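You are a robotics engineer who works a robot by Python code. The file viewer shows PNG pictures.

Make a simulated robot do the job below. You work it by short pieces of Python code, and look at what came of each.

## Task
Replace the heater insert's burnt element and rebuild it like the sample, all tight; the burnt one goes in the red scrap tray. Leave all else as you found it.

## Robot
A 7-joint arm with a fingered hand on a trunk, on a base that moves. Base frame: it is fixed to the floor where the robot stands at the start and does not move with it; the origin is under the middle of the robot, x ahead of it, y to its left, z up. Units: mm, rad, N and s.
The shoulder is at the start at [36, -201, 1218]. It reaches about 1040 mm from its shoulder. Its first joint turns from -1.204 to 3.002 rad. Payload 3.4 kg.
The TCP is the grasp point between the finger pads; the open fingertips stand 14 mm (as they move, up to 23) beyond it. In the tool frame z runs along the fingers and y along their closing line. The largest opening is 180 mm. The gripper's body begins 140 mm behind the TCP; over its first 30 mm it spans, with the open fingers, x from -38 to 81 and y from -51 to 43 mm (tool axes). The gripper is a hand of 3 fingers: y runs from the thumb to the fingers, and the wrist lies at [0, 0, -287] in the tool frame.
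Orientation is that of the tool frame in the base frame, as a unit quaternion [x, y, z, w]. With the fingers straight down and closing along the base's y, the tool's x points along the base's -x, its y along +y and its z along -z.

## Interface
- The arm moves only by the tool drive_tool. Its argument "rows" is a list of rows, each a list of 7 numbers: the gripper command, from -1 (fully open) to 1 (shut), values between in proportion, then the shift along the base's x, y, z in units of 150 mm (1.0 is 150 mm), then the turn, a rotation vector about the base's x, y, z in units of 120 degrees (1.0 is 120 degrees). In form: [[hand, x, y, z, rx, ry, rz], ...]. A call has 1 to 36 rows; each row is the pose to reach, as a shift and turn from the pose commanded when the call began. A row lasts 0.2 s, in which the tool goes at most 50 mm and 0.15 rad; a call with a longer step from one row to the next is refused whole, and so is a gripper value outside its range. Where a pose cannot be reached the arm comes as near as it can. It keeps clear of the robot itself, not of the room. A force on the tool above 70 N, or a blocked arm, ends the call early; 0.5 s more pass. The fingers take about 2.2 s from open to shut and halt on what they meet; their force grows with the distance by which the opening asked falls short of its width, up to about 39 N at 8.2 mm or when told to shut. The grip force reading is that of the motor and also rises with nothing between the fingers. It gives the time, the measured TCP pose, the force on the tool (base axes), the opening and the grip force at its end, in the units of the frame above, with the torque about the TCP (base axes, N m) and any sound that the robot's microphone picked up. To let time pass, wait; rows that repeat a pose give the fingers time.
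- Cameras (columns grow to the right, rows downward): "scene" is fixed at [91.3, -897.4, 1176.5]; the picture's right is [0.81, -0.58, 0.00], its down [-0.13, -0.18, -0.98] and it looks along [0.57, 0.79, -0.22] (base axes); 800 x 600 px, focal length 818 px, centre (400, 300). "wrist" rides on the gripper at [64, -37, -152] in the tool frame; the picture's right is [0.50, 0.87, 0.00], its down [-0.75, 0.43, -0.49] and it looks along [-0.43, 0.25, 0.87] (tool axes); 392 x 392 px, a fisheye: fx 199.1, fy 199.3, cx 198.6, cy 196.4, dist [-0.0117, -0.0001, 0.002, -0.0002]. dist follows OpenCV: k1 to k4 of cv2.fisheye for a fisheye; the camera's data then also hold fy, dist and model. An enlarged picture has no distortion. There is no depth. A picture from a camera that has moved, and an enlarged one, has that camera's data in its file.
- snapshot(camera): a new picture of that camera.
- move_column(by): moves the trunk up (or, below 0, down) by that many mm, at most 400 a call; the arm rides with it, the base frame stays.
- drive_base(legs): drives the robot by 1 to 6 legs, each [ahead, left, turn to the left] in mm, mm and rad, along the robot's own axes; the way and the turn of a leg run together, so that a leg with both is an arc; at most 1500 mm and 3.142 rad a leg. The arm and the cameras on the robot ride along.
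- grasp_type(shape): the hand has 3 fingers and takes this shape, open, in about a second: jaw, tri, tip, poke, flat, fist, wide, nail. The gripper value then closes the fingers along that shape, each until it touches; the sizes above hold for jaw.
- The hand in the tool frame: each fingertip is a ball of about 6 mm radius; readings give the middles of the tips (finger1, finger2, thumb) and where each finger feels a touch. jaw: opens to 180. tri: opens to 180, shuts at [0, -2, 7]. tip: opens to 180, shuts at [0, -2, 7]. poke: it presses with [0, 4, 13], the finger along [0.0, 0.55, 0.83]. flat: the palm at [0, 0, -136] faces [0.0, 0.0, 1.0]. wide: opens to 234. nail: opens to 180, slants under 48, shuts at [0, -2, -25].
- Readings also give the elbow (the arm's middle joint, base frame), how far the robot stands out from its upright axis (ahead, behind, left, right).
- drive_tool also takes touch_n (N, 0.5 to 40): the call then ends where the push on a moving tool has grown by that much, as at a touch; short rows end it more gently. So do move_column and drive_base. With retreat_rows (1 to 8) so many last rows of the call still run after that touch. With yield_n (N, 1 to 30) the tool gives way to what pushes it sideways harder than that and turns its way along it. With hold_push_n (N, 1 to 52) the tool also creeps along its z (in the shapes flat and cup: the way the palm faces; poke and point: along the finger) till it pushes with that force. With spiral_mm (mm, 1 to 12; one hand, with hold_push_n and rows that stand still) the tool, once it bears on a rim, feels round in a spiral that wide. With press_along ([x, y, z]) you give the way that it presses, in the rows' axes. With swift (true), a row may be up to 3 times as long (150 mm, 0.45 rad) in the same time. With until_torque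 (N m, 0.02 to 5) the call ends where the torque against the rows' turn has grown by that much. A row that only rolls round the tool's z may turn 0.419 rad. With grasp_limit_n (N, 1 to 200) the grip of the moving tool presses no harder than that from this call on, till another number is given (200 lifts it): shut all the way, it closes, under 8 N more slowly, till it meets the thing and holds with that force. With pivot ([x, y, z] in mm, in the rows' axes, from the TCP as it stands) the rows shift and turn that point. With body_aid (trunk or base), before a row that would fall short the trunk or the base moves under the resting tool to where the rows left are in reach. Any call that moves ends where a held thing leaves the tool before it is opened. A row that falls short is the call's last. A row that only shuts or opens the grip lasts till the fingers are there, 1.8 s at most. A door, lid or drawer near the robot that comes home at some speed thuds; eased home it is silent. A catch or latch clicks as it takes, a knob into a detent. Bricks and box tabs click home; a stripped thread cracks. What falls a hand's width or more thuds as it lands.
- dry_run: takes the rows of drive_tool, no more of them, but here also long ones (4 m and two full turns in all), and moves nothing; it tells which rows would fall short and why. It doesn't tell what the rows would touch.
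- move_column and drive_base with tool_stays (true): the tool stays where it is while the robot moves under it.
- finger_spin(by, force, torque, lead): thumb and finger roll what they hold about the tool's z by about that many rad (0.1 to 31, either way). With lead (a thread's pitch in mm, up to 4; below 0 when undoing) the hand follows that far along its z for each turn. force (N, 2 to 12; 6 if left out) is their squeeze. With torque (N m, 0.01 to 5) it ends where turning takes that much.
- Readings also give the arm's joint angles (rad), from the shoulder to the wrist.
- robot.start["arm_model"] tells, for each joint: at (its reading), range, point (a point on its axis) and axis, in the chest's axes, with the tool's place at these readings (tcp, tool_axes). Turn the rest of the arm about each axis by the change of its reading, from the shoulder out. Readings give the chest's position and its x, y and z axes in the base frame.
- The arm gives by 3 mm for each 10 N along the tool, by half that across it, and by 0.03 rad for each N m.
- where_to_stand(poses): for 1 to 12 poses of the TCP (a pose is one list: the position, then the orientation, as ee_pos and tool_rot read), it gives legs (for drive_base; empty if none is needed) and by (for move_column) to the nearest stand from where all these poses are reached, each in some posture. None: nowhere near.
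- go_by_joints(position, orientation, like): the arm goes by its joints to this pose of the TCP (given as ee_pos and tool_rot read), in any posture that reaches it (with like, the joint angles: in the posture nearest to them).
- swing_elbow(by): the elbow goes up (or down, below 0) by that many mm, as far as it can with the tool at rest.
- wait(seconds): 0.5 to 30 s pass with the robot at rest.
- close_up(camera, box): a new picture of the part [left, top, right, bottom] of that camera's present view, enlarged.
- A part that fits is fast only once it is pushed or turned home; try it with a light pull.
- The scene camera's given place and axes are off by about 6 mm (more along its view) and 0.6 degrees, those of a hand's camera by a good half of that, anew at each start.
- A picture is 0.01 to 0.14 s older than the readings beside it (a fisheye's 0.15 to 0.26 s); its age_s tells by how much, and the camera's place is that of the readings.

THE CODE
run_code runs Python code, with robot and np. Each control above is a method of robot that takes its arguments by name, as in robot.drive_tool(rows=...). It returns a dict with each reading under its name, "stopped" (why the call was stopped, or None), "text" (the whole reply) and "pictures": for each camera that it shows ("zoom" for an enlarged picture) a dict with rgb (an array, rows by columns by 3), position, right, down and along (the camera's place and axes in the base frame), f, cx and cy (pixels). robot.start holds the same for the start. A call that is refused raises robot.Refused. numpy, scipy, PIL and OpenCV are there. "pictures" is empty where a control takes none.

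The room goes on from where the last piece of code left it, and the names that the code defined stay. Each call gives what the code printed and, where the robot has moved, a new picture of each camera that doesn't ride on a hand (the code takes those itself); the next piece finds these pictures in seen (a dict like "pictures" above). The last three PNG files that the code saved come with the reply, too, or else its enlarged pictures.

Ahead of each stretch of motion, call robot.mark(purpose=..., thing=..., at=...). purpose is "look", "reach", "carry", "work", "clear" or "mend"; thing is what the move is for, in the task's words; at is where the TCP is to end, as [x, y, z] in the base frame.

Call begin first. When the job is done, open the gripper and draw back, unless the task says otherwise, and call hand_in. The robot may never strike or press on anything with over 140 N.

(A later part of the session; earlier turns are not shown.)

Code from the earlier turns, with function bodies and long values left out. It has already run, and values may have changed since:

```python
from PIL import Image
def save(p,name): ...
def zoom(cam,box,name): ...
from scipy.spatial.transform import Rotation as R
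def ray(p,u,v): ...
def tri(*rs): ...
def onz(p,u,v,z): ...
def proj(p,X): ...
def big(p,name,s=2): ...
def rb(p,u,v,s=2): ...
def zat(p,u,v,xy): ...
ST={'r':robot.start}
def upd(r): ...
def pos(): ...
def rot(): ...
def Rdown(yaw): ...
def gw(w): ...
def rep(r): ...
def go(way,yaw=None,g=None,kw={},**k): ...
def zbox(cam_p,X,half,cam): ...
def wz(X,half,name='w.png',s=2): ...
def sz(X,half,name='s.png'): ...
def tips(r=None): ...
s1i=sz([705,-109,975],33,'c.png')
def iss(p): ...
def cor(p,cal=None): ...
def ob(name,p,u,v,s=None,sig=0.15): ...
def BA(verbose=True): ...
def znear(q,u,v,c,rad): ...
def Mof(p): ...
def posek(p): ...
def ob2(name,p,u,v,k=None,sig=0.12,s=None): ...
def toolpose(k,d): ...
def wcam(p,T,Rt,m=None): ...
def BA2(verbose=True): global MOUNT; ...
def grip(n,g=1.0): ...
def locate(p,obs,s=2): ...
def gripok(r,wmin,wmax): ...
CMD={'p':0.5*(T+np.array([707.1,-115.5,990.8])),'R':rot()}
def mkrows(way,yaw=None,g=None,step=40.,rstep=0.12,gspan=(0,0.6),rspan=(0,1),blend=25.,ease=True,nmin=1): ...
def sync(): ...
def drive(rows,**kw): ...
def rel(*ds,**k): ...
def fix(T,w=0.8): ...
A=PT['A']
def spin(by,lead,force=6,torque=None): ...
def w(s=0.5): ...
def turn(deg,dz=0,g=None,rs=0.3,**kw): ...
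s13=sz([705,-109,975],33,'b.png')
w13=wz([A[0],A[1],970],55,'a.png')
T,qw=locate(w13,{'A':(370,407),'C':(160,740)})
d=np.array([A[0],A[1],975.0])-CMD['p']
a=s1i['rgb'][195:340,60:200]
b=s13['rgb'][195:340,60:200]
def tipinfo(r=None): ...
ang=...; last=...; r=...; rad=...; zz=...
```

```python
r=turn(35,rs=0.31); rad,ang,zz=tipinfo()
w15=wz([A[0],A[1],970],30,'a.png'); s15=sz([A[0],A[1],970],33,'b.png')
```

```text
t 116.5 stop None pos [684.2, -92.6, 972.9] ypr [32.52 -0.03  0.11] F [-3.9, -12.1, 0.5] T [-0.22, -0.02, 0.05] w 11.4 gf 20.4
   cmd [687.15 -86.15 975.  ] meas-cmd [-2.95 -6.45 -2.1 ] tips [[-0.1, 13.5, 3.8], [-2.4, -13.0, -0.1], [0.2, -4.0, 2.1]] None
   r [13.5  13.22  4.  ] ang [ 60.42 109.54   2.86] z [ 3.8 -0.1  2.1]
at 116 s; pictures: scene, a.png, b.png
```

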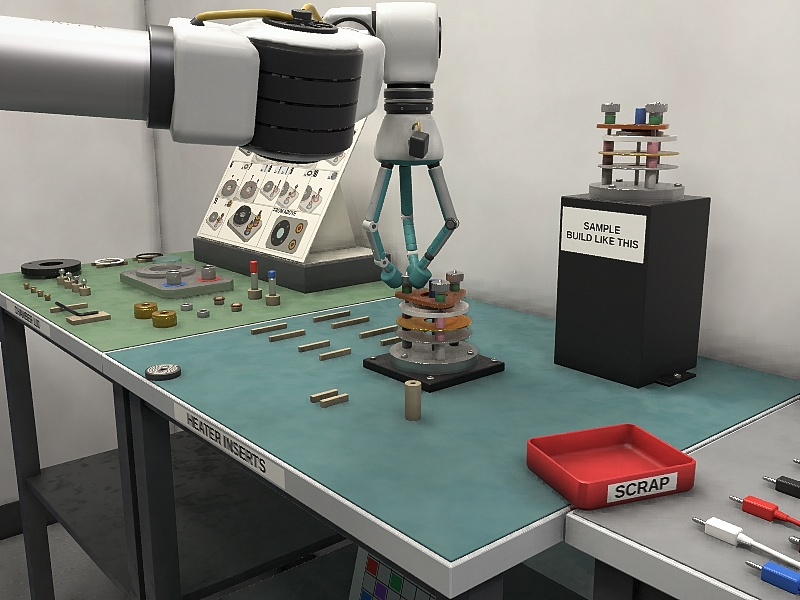

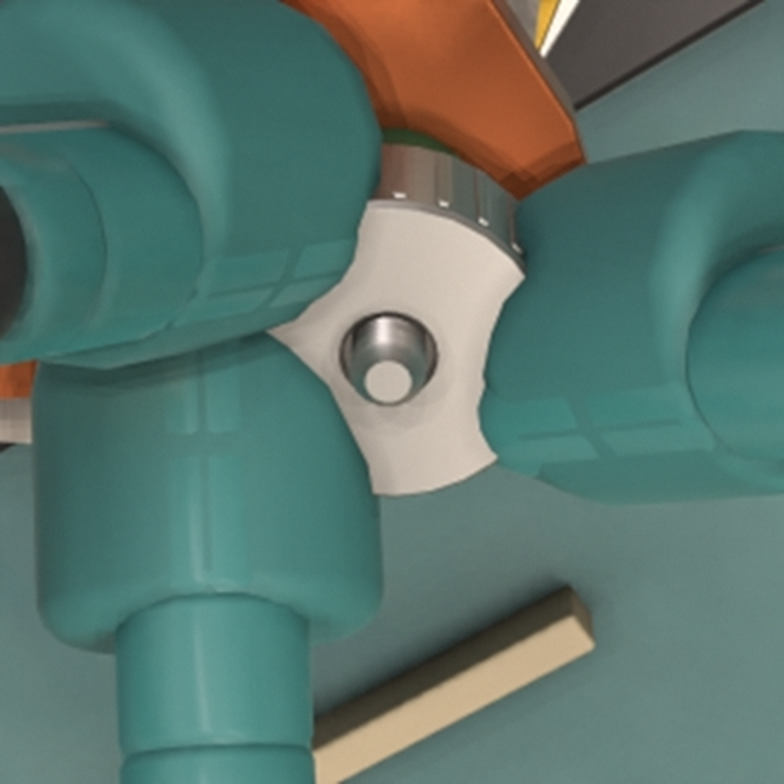

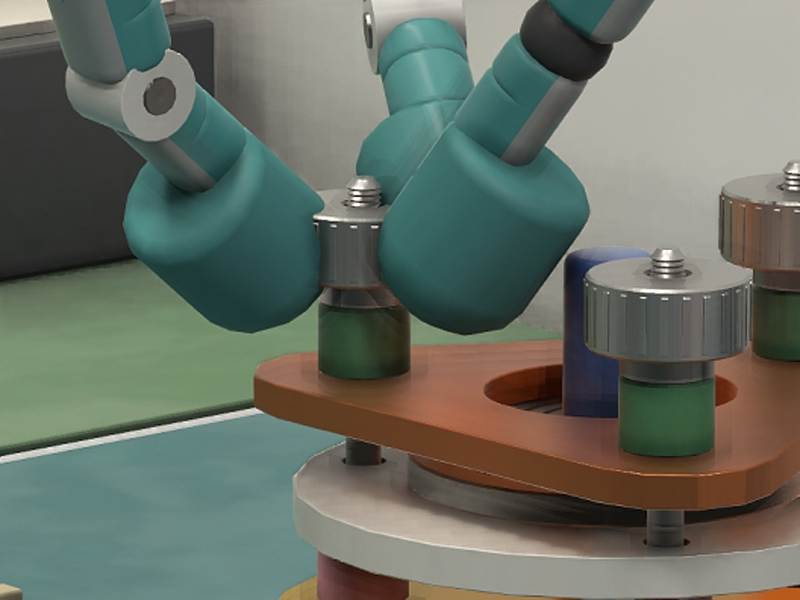

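```python
robot.mark(purpose='mend',thing='let go of the first thumb nut',at=[A[0],A[1],975])
r=drive([[gw(28),0,0,0,0,0,0]],grasp_limit_n=5); tipinfo()
s16=sz([705,-109,975],33,None); w16=wz([A[0],A[1],970],30,'b.png')
for p in (s1i,s16):
    g=p['rgb'].astype(float).mean(2)
    print(np.round(g[240:256,140:165].mean(1)))
    print(np.round(g[306:344,140:165].mean(1)))
a=s1i['rgb'][195:410,60:250]; b=s16['rgb'][195:410,60:250]
Image.fromarray(np.hstack([a,b])).resize((1140,645),Image.LANCZOS).save('a.png')
```

```text
t 118.2 stop None pos [684.8, -90.5, 973.3] ypr [32.74 -0.25  0.05] F [0.0, 0.9, 3.7] T [-0.05, -0.03, -0.03] w 29.2 gf 0.0
   cmd [687.15 -86.15 975.  ] meas-cmd [-2.35 -4.35 -1.7 ] tips [[17.8, 9.8, 7.0], [-19.4, 10.3, 7.9], [0.2, -20.3, 6.6]] None
   r [20.32 21.96 20.3 ] ang [-1.16  2.03  0.56] z [7.  7.9 6.6]
[136. 139. 144. 142. 135. 156. 188. 201. 198. 154.  90.  71.  91. 106. 119. 115.]
[89. 90. 89. 86. 86. 88. 89. 88. 81. 63. 49. 46. 46. 46. 46. 46. 46. 46. 46. 46. 46. 46. 47. 47. 47. 47. 47. 59. 64. 56. 37. 29. 39. 42. 47. 55. 57. 56.]
[112. 114. 116. 117. 115. 127. 141. 147. 125.  96.  88.  78.  88. 126. 124.  97.]
[86. 85. 85. 82. 83. 86. 91. 81. 63. 52. 45. 44. 45. 45. 45. 45. 45. 45. 45. 45. 45. 45. 45. 45. 45. 46. 48. 63. 64. 46. 34. 32. 39. 39. 41. 48. 51. 49.]
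at 118 s; pictures: scene, b.png, a.png
```

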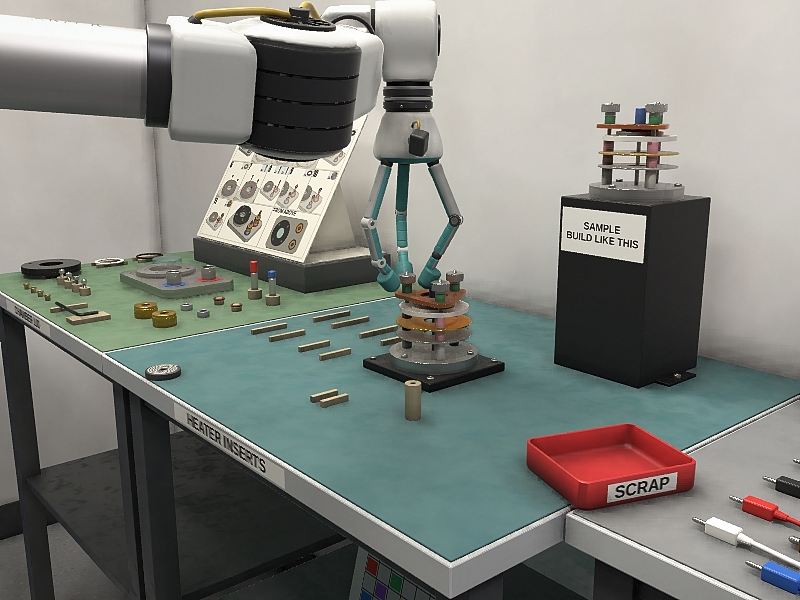

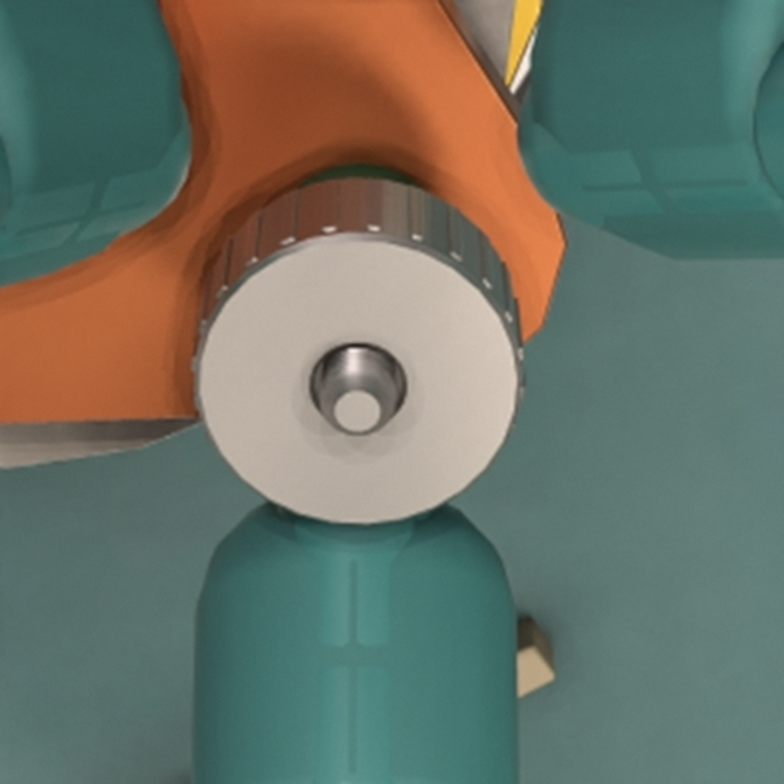

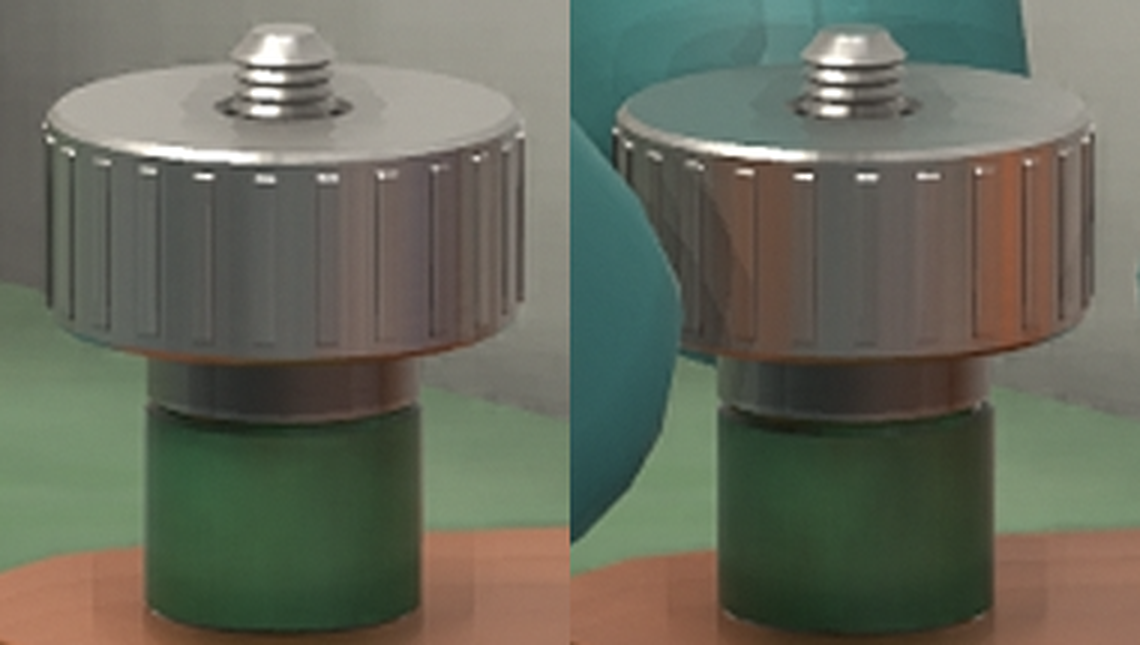

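```python
sync()
robot.mark(purpose='mend',thing='first thumb nut: centre the hand and wind back',at=[A[0],A[1],975])
r=go([[A[0]-0.5,A[1]-0.5,976.5]],None,gw(29),step=4,nmin=2)
n=5; rows=[[gw(29 if i<n-1 else 36),0,0,-1.0*i/n/150,0,0,-78*i/n/120] for i in range(1,n+1)]
r=drive(rows)
s13=sz([705,-109,975],33,'b.png'); w13=wz([A[0],A[1],970],55,'a.png')
```

```text
t 119.0 stop None pos [685.7, -84.2, 977.4] ypr [33.24 -0.21  0.3 ] F [-0.4, -1.0, -0.3] T [0.02, -0.03, -0.03] w 29.1 gf 0.0
   cmd [686.65 -86.65 976.5 ] meas-cmd [-0.95  2.45  0.9 ] tips [[18.0, 10.4, 7.6], [-17.6, 11.1, 7.5], [0.2, -20.3, 6.6]] None
t 120.7 stop None pos [689.0, -83.3, 976.7] ypr [-44.82  -0.21   0.09] F [0.0, -0.1, 0.3] T [0.0, 0.01, 0.0] w 36.1 gf 0.0
   cmd [686.65 -86.65 975.5 ] meas-cmd [2.35 3.35 1.2 ] tips [[20.8, 12.3, 7.5], [-21.3, 12.7, 7.3], [0.3, -23.8, 7.4]] None
at 121 s; pictures: scene, b.png, a.png
```

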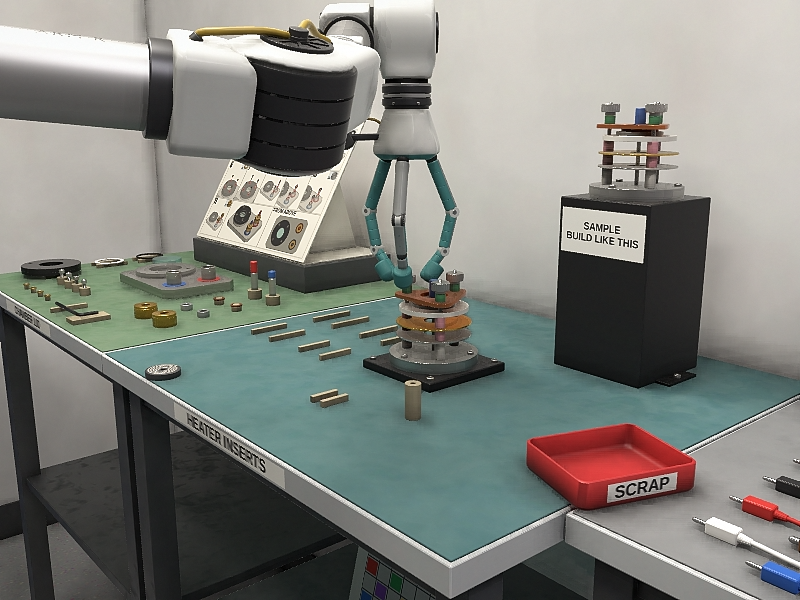

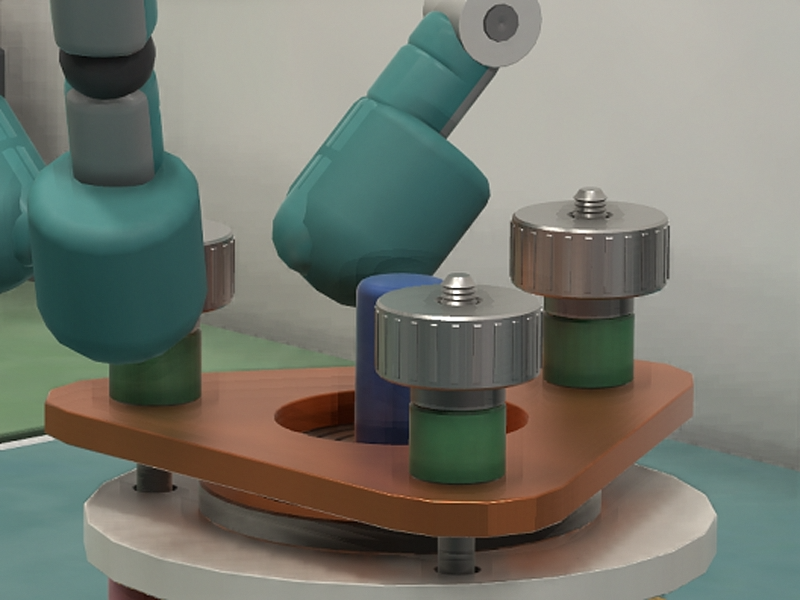

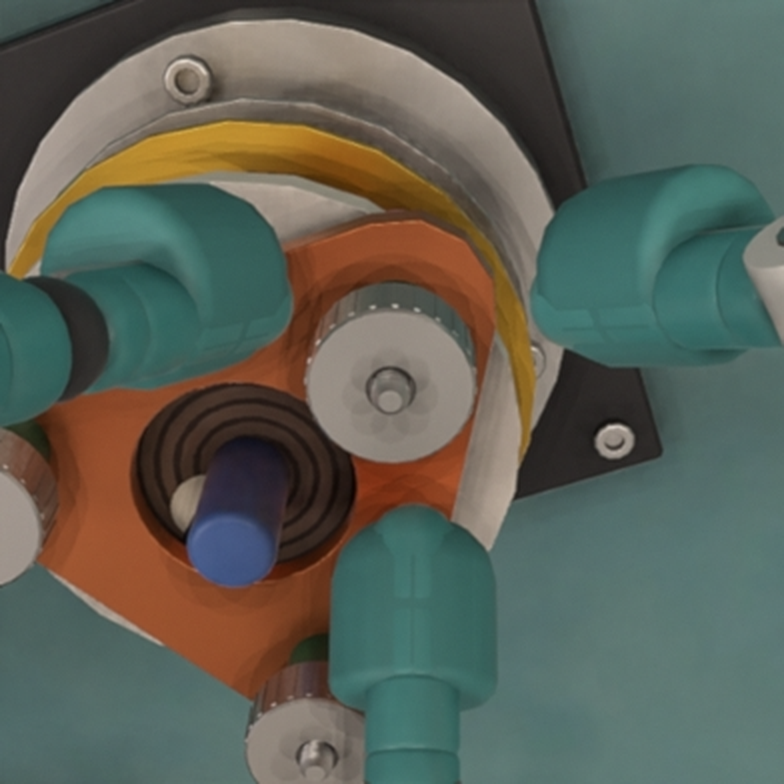

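```python
T,qw=locate(w13,{'A':(390,399),'C':(315,769)}); fix(T,1)
d=np.array([A[0],A[1],974.8])-CMD['p']; print(d)
robot.mark(purpose='work',thing='break the first thumb nut loose',at=[A[0],A[1],975])
r=drive([[gw(36),*(d/150),0,0,0],[1,*(d/150),0,0,0]],grasp_limit_n=7); rad,ang,zz=tipinfo()
if rad.mean()>13.3:
    r=turn(50,rs=0.3,grasp_limit_n=12,until_torque=0.33); tipinfo(); print(r['text'])
w15=wz([A[0],A[1],970],30,'a.png'); s15=sz([705,-109,975],33,'b.png')
```

```text
true tcp [689.37 -84.25 977.13] d [ 0.37 -0.95  0.43 -0.   -0.01  0.12] cost 4.6
[-2.22 -1.9  -2.33]
t 122.3 stop None pos [684.9, -84.6, 974.6] ypr [-44.67  -0.21   0.09] F [-0.3, -0.6, 1.3] T [0.02, 0.02, 0.05] w 17.8 gf 5.0
   cmd [687.15 -86.15 974.8 ] meas-cmd [-2.25  1.55 -0.2 ] tips [[11.6, 7.2, 7.4], [-14.4, 9.2, 6.4], [-0.5, -14.1, 6.3]] [[8.1, 4.1, 7.3], [-11.2, 5.9, 6.8], [0.3, -10.4, 6.9]]
   r [13.65 17.09 14.11] ang [ 1.83 -2.57 -2.03] z [7.4 6.4 6.3]
t 123.6 stop None pos [684.7, -86.8, 973.9] ypr [ 5.04  0.12 -0.11] F [0.2, -3.3, -0.4] T [-0.04, 0.01, -0.11] w 17.8 gf 12.2
   cmd [687.15 -86.15 974.8 ] meas-cmd [-2.45 -0.65 -0.9 ] tips [[12.8, 4.2, 5.6], [-13.1, 8.3, 6.8], [-0.1, -12.7, 5.0]] [[7.4, 3.5, 6.0], [-9.8, 6.4, 6.6], [-0.7, -9.1, 7.2]]
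   r [13.47 15.51 12.7 ] ang [-11.83  -2.36  -0.45] z [5.6 6.8 5. ]
t: 123.6
ee_pos: [684.7, -86.8, 973.9]
tool_rot: [-0.044, 0.999, -0.001, -0.001]
force: [0.2, -3.3, -0.4]
wrist_torque: [-0.04, 0.01, -0.11]
width: 17.8
gripper_force: 12.2
shape: tip
fingertips: [[12.8, 4.2, 5.6], [-13.1, 8.3, 6.8], [-0.1, -12.7, 5.0]]
touch: [[7.4, 3.5, 6.0], [-9.8, 6.4, 6.6], [-0.7, -9.1, 7.2]]
joint angles: [1.491, 0.368, -1.274, 1.368, 1.398, -1.794, -0.696]
elbow: [403.5, -311.9, 1194.3]
joints allow a turn about the tool's z of: [3.665, -2.269]
trunk travel left (down, up): [-336.0, 207.0]
robot x, y, heading: [0.9, 1.2, -0.0]
stands out: [745.0, 256.0, 239.0, 397.0]
chest position: [18.9, -5.9, 1229.9]
chest axes: [[0.9988, 0.0001, -0.0488], [0.0001, 1.0, 0.0037], [0.0488, -0.0037, 0.9988]]
at 124 s; pictures: scene, a.png, b.png
```

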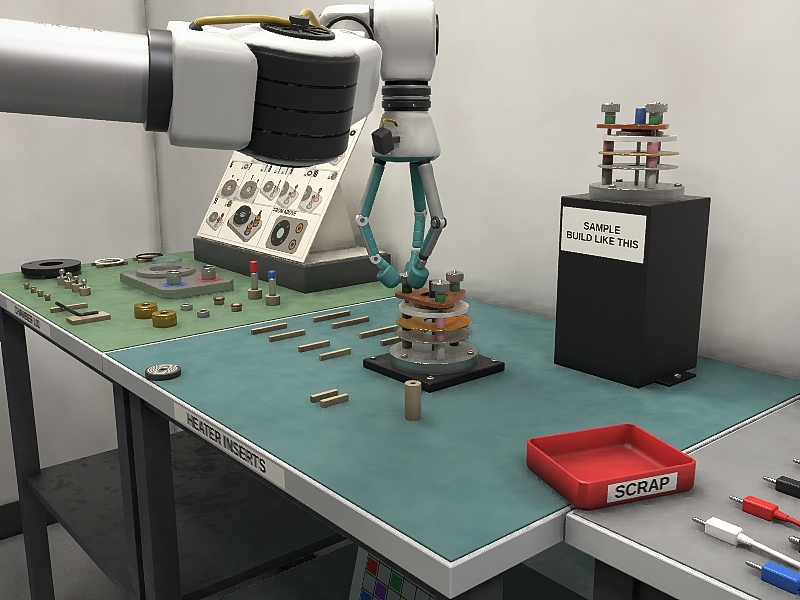

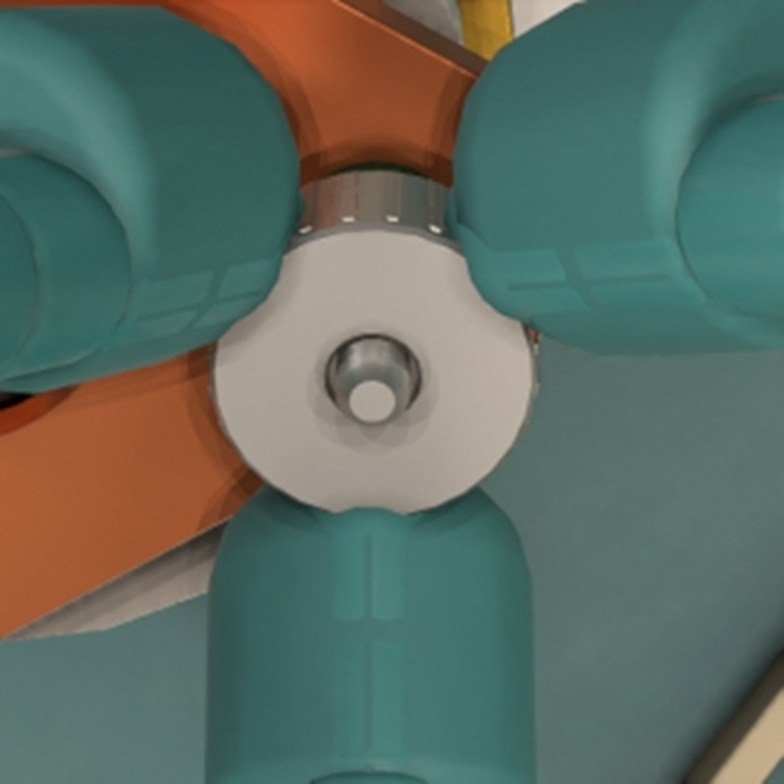

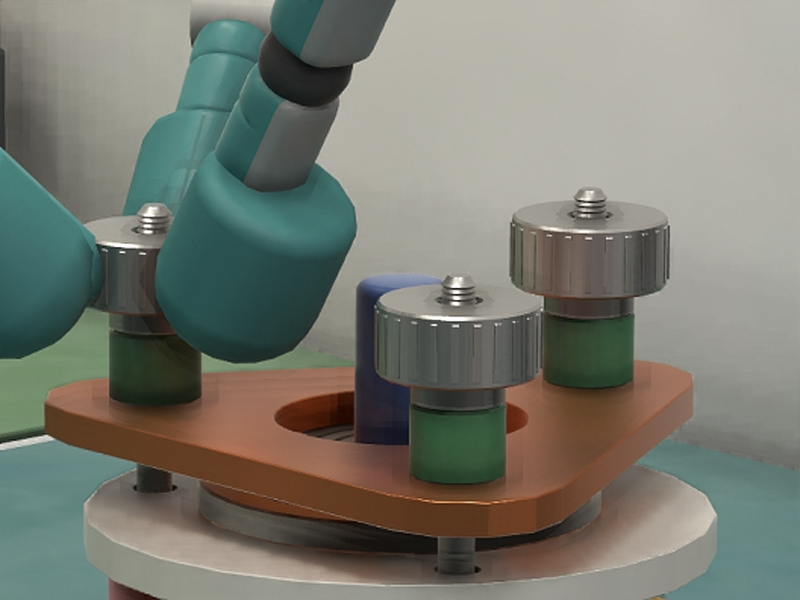

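```python
def prof(p,y0,y1,x0,x1): return np.round(p['rgb'].astype(float).mean(2)[y0:y1,x0:x1].mean(1))
for p in (s1i,s16,s15):
    print(prof(p,212,228,118,134)); print(prof(p,238,256,118,140)); print(prof(p,306,344,125,148))
Image.fromarray(np.hstack([p['rgb'][195:350,70:200] for p in (s1i,s16,s15)])).resize((1170,465),Image.LANCZOS).save('a.png')
```

```text
[128. 125. 122. 119. 136. 159. 166. 166. 163. 161. 160. 161. 160. 159. 156. 158.]
[158. 160. 162. 163. 158. 165. 184. 233. 255. 251. 194. 105.  85.  73.  89. 124. 113.  83.]
[83. 82. 80. 77. 79. 82. 82. 80. 73. 65. 52. 44. 45. 45. 46. 46. 46. 46. 46. 46. 46. 46. 46. 46. 46. 49. 53. 57. 51. 37. 31. 31. 33. 42. 50. 54. 55. 55.]
[111. 111. 112. 112. 109. 107. 110. 112. 112. 113. 113. 113. 113. 113. 112. 111.]
[114. 115. 117. 118. 103. 121. 180. 230. 251. 235. 156.  79.  80.  85. 103. 124. 111.  84.]
[82. 81. 80. 78. 79. 81. 83. 74. 60. 53. 46. 43. 44. 44. 45. 44. 45. 44. 44. 44. 44. 44. 44. 45. 45. 49. 54. 55. 47. 32. 28. 28. 29. 35. 44. 49. 50. 50.]
[105. 101. 102. 115. 139. 157. 158. 157. 156. 155. 154. 155. 153. 151. 150. 149.]
[152. 154. 155. 155. 146. 170. 229. 248. 250. 191. 107.  58.  75. 105. 118.  87.  73.  74.]
[68. 68. 66. 66. 67. 68. 67. 58. 48. 42. 38. 37. 38. 39. 39. 39. 39. 40. 40. 41. 41. 41. 41. 41. 43. 48. 51. 48. 37. 25. 23. 25. 27. 33. 39. 39. 40. 40.]
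at 124 s; pictures: a.png
```

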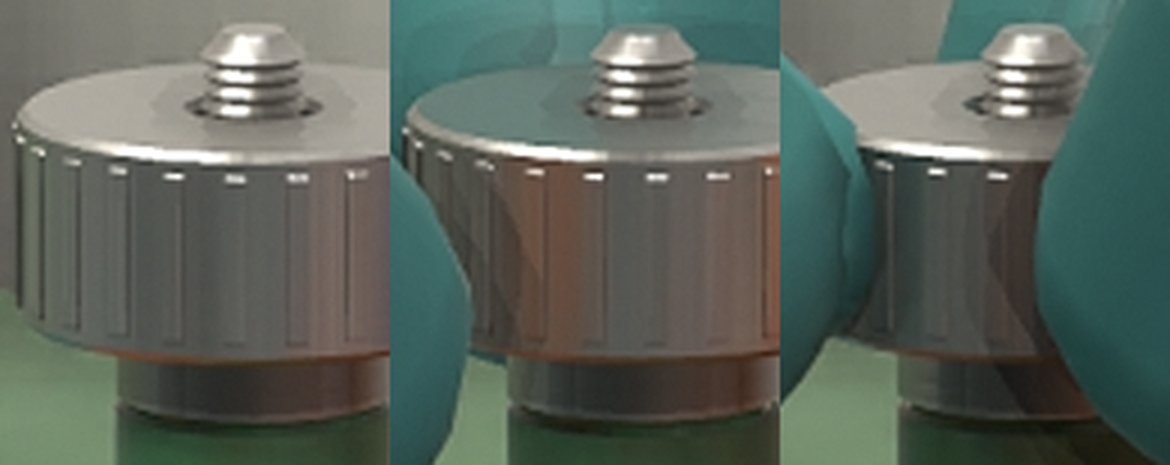

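```python
robot.mark(purpose='work',thing='undo the first thumb nut',at=[A[0],A[1],980])
r=turn(52,rs=0.31,grasp_limit_n=10); rad,ang,zz=tipinfo()
if not r['stopped'] and rad.mean()>12.5 and abs(ang).max()<35:
    r=turn(60,rs=0.36,grasp_limit_n=7); rad,ang,zz=tipinfo()
w15=wz([A[0],A[1],970],30,'a.png'); s17=sz([705,-109,975],33,'b.png')
for p in (s1i,s17):
    print(prof(p,232,256,118,140))
```

```text
t 124.9 stop None pos [686.1, -87.4, 976.3] ypr [57.13 -0.36 -0.06] F [1.7, -4.3, 2.4] T [-0.03, -0.03, 0.0] w 16.3 gf 10.1
   cmd [687.15 -86.15 974.8 ] meas-cmd [-1.05 -1.25  1.5 ] tips [[8.6, 2.0, 4.5], [-11.7, 7.1, 5.4], [0.4, -9.8, 5.1]] [[8.0, 2.3, 6.7], [-11.6, 5.6, 7.4], [-0.1, -9.6, 5.0]]
   r [ 8.83 13.69  9.81] ang [-16.91  -1.25   2.34] z [4.5 5.4 5.1]
[130. 141. 152. 153. 154. 155. 158. 160. 162. 163. 158. 165. 184. 233. 255. 251. 194. 105.  85.  73.  89. 124. 113.  83.]
[94. 95. 95. 96. 96. 97. 97. 97. 97. 96. 96. 95. 95. 94. 94. 92. 92. 90. 89. 88. 87. 85. 84. 83.]
at 125 s; pictures: scene, a.png, b.png
```

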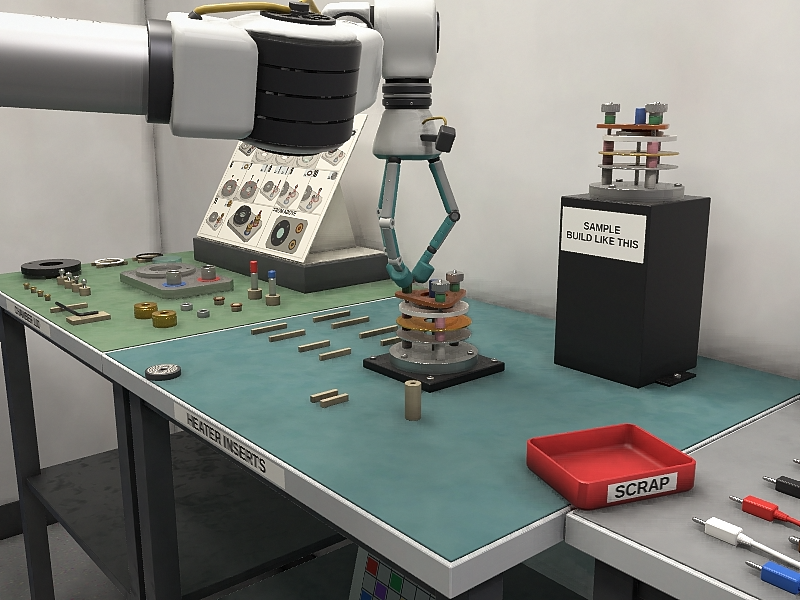

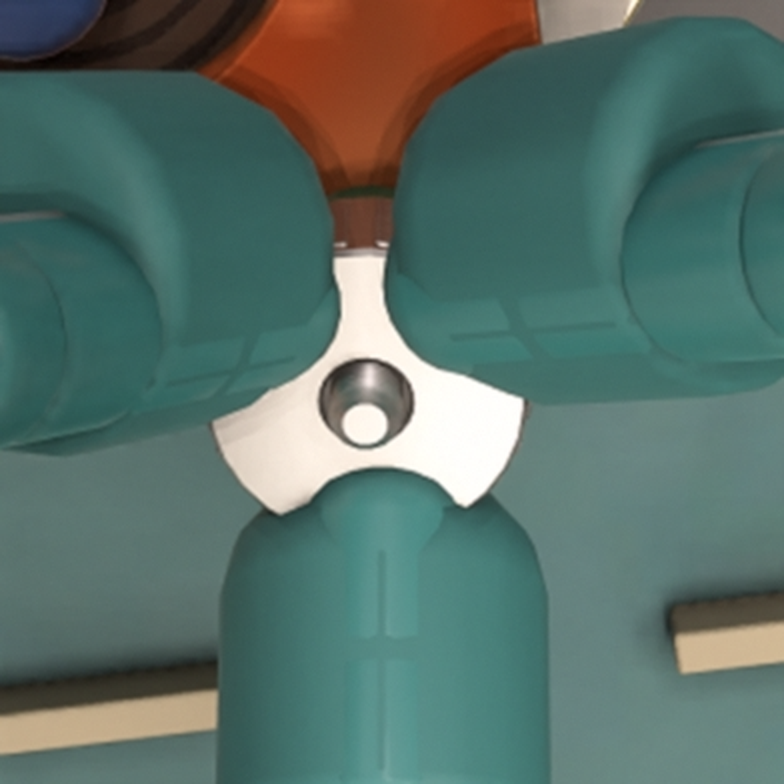

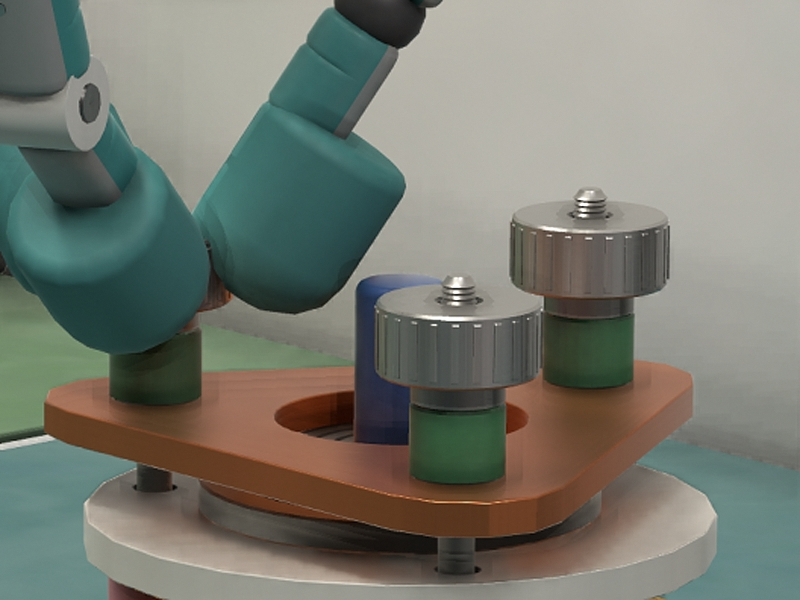

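```python
r=drive([[gw(29),0,0,0,0,0,0]],grasp_limit_n=4)
r=turn(-23,rs=0.4)
s18=sz([705,-109,975],33,None); w18=wz([A[0],A[1],970],55,'b.png')
for p in (s1i,s18): print(prof(p,232,256,140,165)); print(prof(p,306,344,140,165))
Image.fromarray(np.hstack([p['rgb'][195:350,60:250] for p in (s1i,s18)])).resize((1140,465),Image.LANCZOS).save('a.png')
```

```text
t 127.0 stop None pos [686.0, -87.7, 976.4] ypr [57.13 -0.36 -0.06] F [0.6, 0.6, 0.4] T [0.0, -0.01, -0.03] w 27.7 gf 0.1
   cmd [687.15 -86.15 974.8 ] meas-cmd [-1.15 -1.55  1.6 ] tips [[17.5, 9.2, 6.6], [-18.2, 9.9, 7.3], [-0.1, -19.4, 7.8]] None
t 127.9 stop None pos [685.4, -84.6, 974.8] ypr [34.44 -0.32  0.26] F [-0.4, -0.1, 0.4] T [-0.03, -0.01, -0.05] w 28.6 gf 0.1
   cmd [687.15 -86.15 974.8 ] meas-cmd [-1.75  1.55  0.  ] tips [[16.9, 10.0, 7.1], [-18.2, 9.9, 7.3], [0.4, -21.7, 6.9]] None
[165. 122.  93. 111. 120. 128. 130. 133. 136. 139. 144. 142. 135. 156. 188. 201. 198. 154.  90.  71.  91. 106. 119. 115.]
[89. 90. 89. 86. 86. 88. 89. 88. 81. 63. 49. 46. 46. 46. 46. 46. 46. 46. 46. 46. 46. 46. 47. 47. 47. 47. 47. 59. 64. 56. 37. 29. 39. 42. 47. 55. 57. 56.]
[144. 124. 106. 107. 110. 114. 117. 119. 123. 125. 116. 126. 161. 182. 176. 152. 105.  72.  78.  97. 114. 112.  96.  81.]
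[85. 83. 81. 84. 86. 85. 78. 66. 55. 48. 44. 46. 46. 46. 46. 45. 45. 45. 46. 46. 46. 46. 46. 46. 44. 53. 66. 59. 44. 33. 31. 33. 34. 43. 49. 49. 49. 50.]
at 128 s; pictures: scene, b.png, a.png
```

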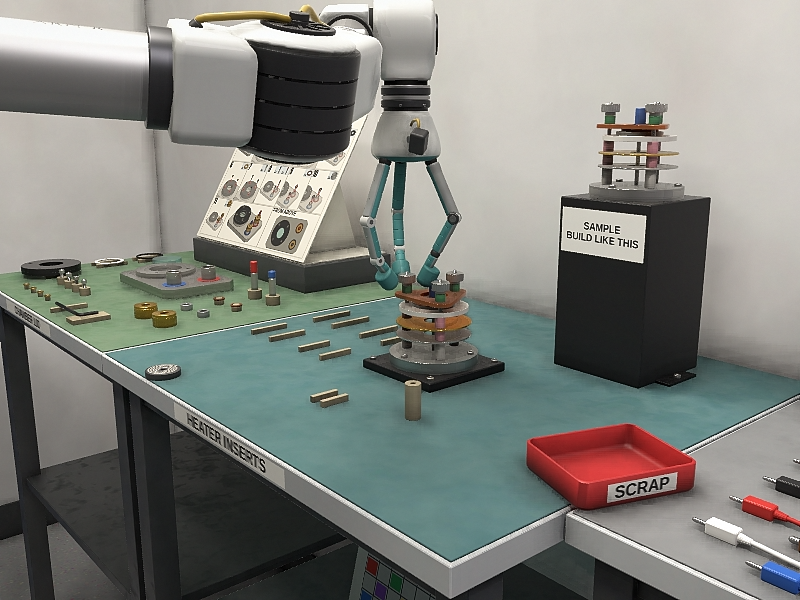

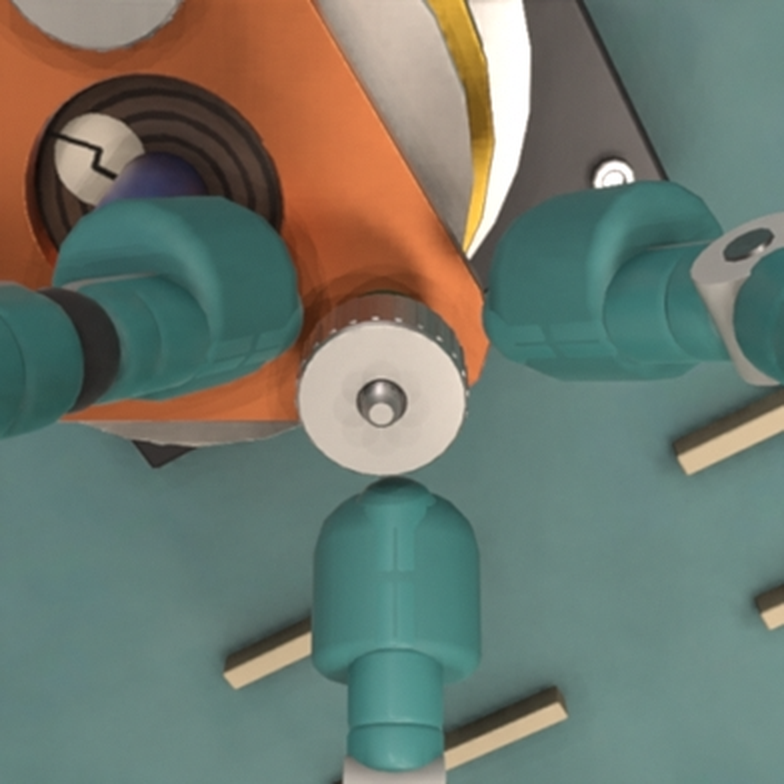

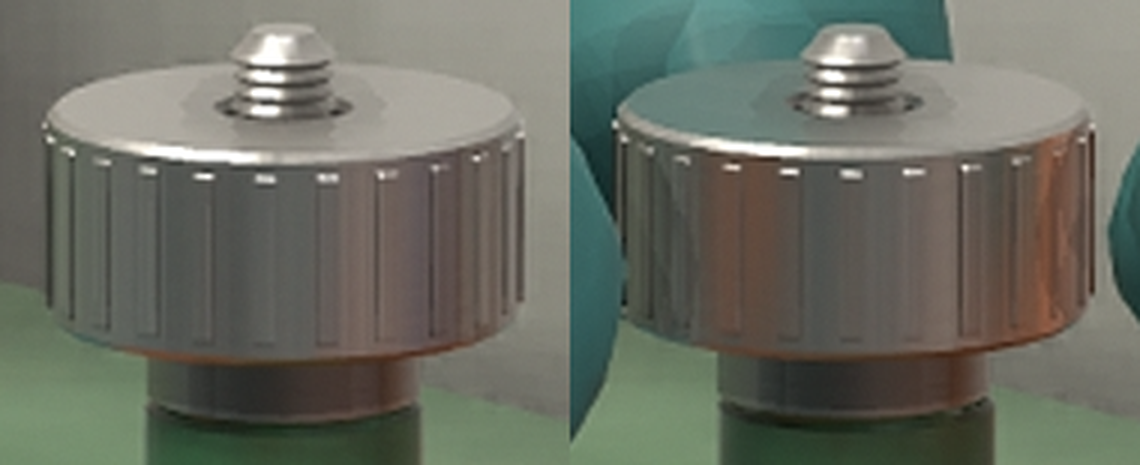

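```python
def cyaw(): return (CMD['R']*R.from_quat([0,1,0,0]).inv()).as_euler('ZYX',degrees=True)[0]
def rollrows(deg,g,d0=np.zeros(3),d1=np.zeros(3),a0=0.,rs=0.41):
    n=max(1,int(np.ceil(abs(np.radians(deg))/rs+0.6)))
    t=np.arange(1,n+1)/n
    wts=np.ones(n); 
    if n>3: wts[0]=wts[-1]=0.7
    s=np.cumsum(wts)/wts.sum()
    return [[g,*((d0+(d1-d0)*si)/150),0,0,(a0+deg*si)/120] for si in s]
T,qw=locate(w18,{'A':(381,411)}); fix(T,0.5)
d=np.array([A[0],A[1],974.8])-CMD['p']; print(d,cyaw())
rows=rollrows(-220,gw(30),d1=d); print(robot.dry_run(rows=[[float(x) for x in q] for q in rows])['text'])
r=drive(rows); print(r['joint angles'],r['elbow'])
w19=wz([A[0],A[1],970],40,'a.png')
```

```text
true tcp [686.29 -84.74 974.95] d [ 0.89 -0.14  0.15 -0.    0.    0.  ] cost 0.5
[ 0.43 -0.7  -0.07] 33.740202101026206
every row is in reach
fingertips at the last pose, as now bent (base frame): [[701.0, -97.0, 967.0], [667.0, -94.0, 968.0], [688.0, -65.0, 968.0]]
t 130.6 stop None pos [683.6, -85.1, 975.0] ypr [173.93  -0.24  -0.22] F [0.4, -0.1, 0.4] T [-0.01, -0.01, 0.02] w 29.7 gf 0.1
   cmd [687.15 -86.15 974.8 ] meas-cmd [-3.55  1.05  0.2 ] tips [[17.4, 10.4, 7.1], [-18.7, 10.1, 6.4], [0.4, -21.7, 6.9]] None
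[1.466, 0.36, -1.23, 1.363, 1.372, -1.82, 2.63] [403.6, -307.8, 1185.8]
at 131 s; pictures: scene, a.png
```

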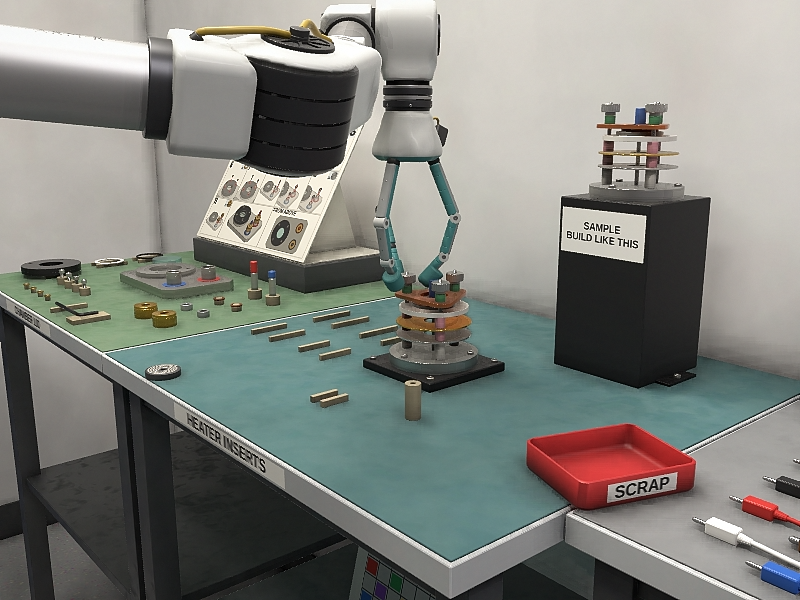

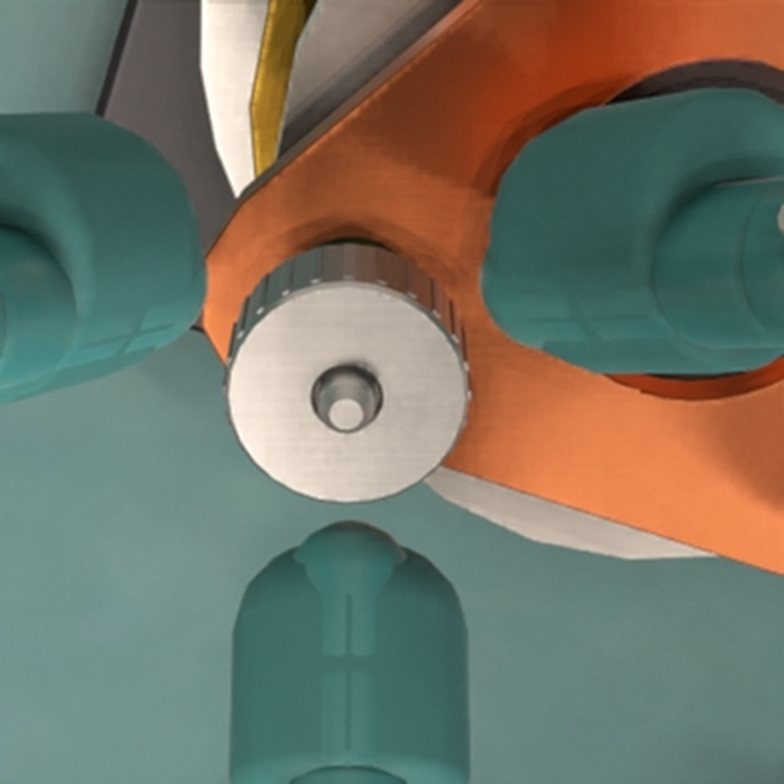

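```python
T,qw=locate(w19,{'A':(346,415)})
d=np.r_[(A-T)[:2]*0.8,0]; print(d)
r=drive([[gw(30),*(d/150),0,0,0],[1,*(d/150),0,0,0]],grasp_limit_n=4); tipinfo()
r=drive(rollrows(300,1,d1=np.array([0,0,0.6]))); tipinfo(); print(r['joint angles'],r['elbow'])
s19=sz([705,-109,975],33,'b.png'); w19=wz([A[0],A[1],970],40,'a.png')
for p in (s1i,s19): print(prof(p,226,256,118,140))
```

```text
true tcp [685.34 -86.28 974.43] d [ 1.74 -1.18 -0.57  0.    0.   -0.  ] cost 3.0
[1.45 0.1  0.  ]
t 132.0 stop None pos [686.6, -85.3, 975.0] ypr [174.04  -0.24  -0.22] F [0.3, -0.4, -0.2] T [-0.02, 0.0, 0.01] w 15.6 gf 2.4
   cmd [688.6  -86.05 974.8 ] meas-cmd [-2.    0.75  0.2 ] tips [[10.0, 6.2, 7.2], [-9.5, 7.2, 5.7], [0.9, -11.5, 6.8]] [[8.0, 4.9, 5.7], [-8.8, 6.2, 5.8], [0.2, -11.3, 5.9]]
   r [11.77 11.92 11.54] ang [ 1.8  -7.16  4.47] z [7.2 5.7 6.8]
t 135.6 stop None pos [686.4, -85.1, 975.3] ypr [114.08  -0.29   0.19] F [-1.6, 0.2, 1.4] T [0.01, -0.02, -0.06] w 11.4 gf 3.2
   cmd [688.6  -86.05 975.4 ] meas-cmd [-2.2   0.95 -0.1 ] tips [[7.6, 7.6, 6.6], [-9.0, 7.5, 7.4], [-0.1, -10.8, 7.0]] [[8.2, 6.9, 6.8], [-7.7, 6.3, 6.6], [0.0, -9.5, 7.1]]
   r [10.75 11.72 10.8 ] ang [15.   -9.81 -0.53] z [6.6 7.4 7. ]
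[1.573, 0.386, -1.405, 1.358, 1.501, -1.709, -2.595] [405.6, -313.3, 1217.8]
[152. 148. 142. 137. 137. 135. 130. 141. 152. 153. 154. 155. 158. 160. 162. 163. 158. 165. 184. 233. 255. 251. 194. 105.  85.  73.  89. 124. 113.  83.]
[131. 138. 147. 152. 153. 153. 154. 155. 156. 157. 152. 156. 171. 190. 198. 190. 123.  63.  62.  57.  67.  89.  84.  68.  68.  68.  69.  68.  67.  67.]
at 136 s; pictures: scene, b.png, a.png
```

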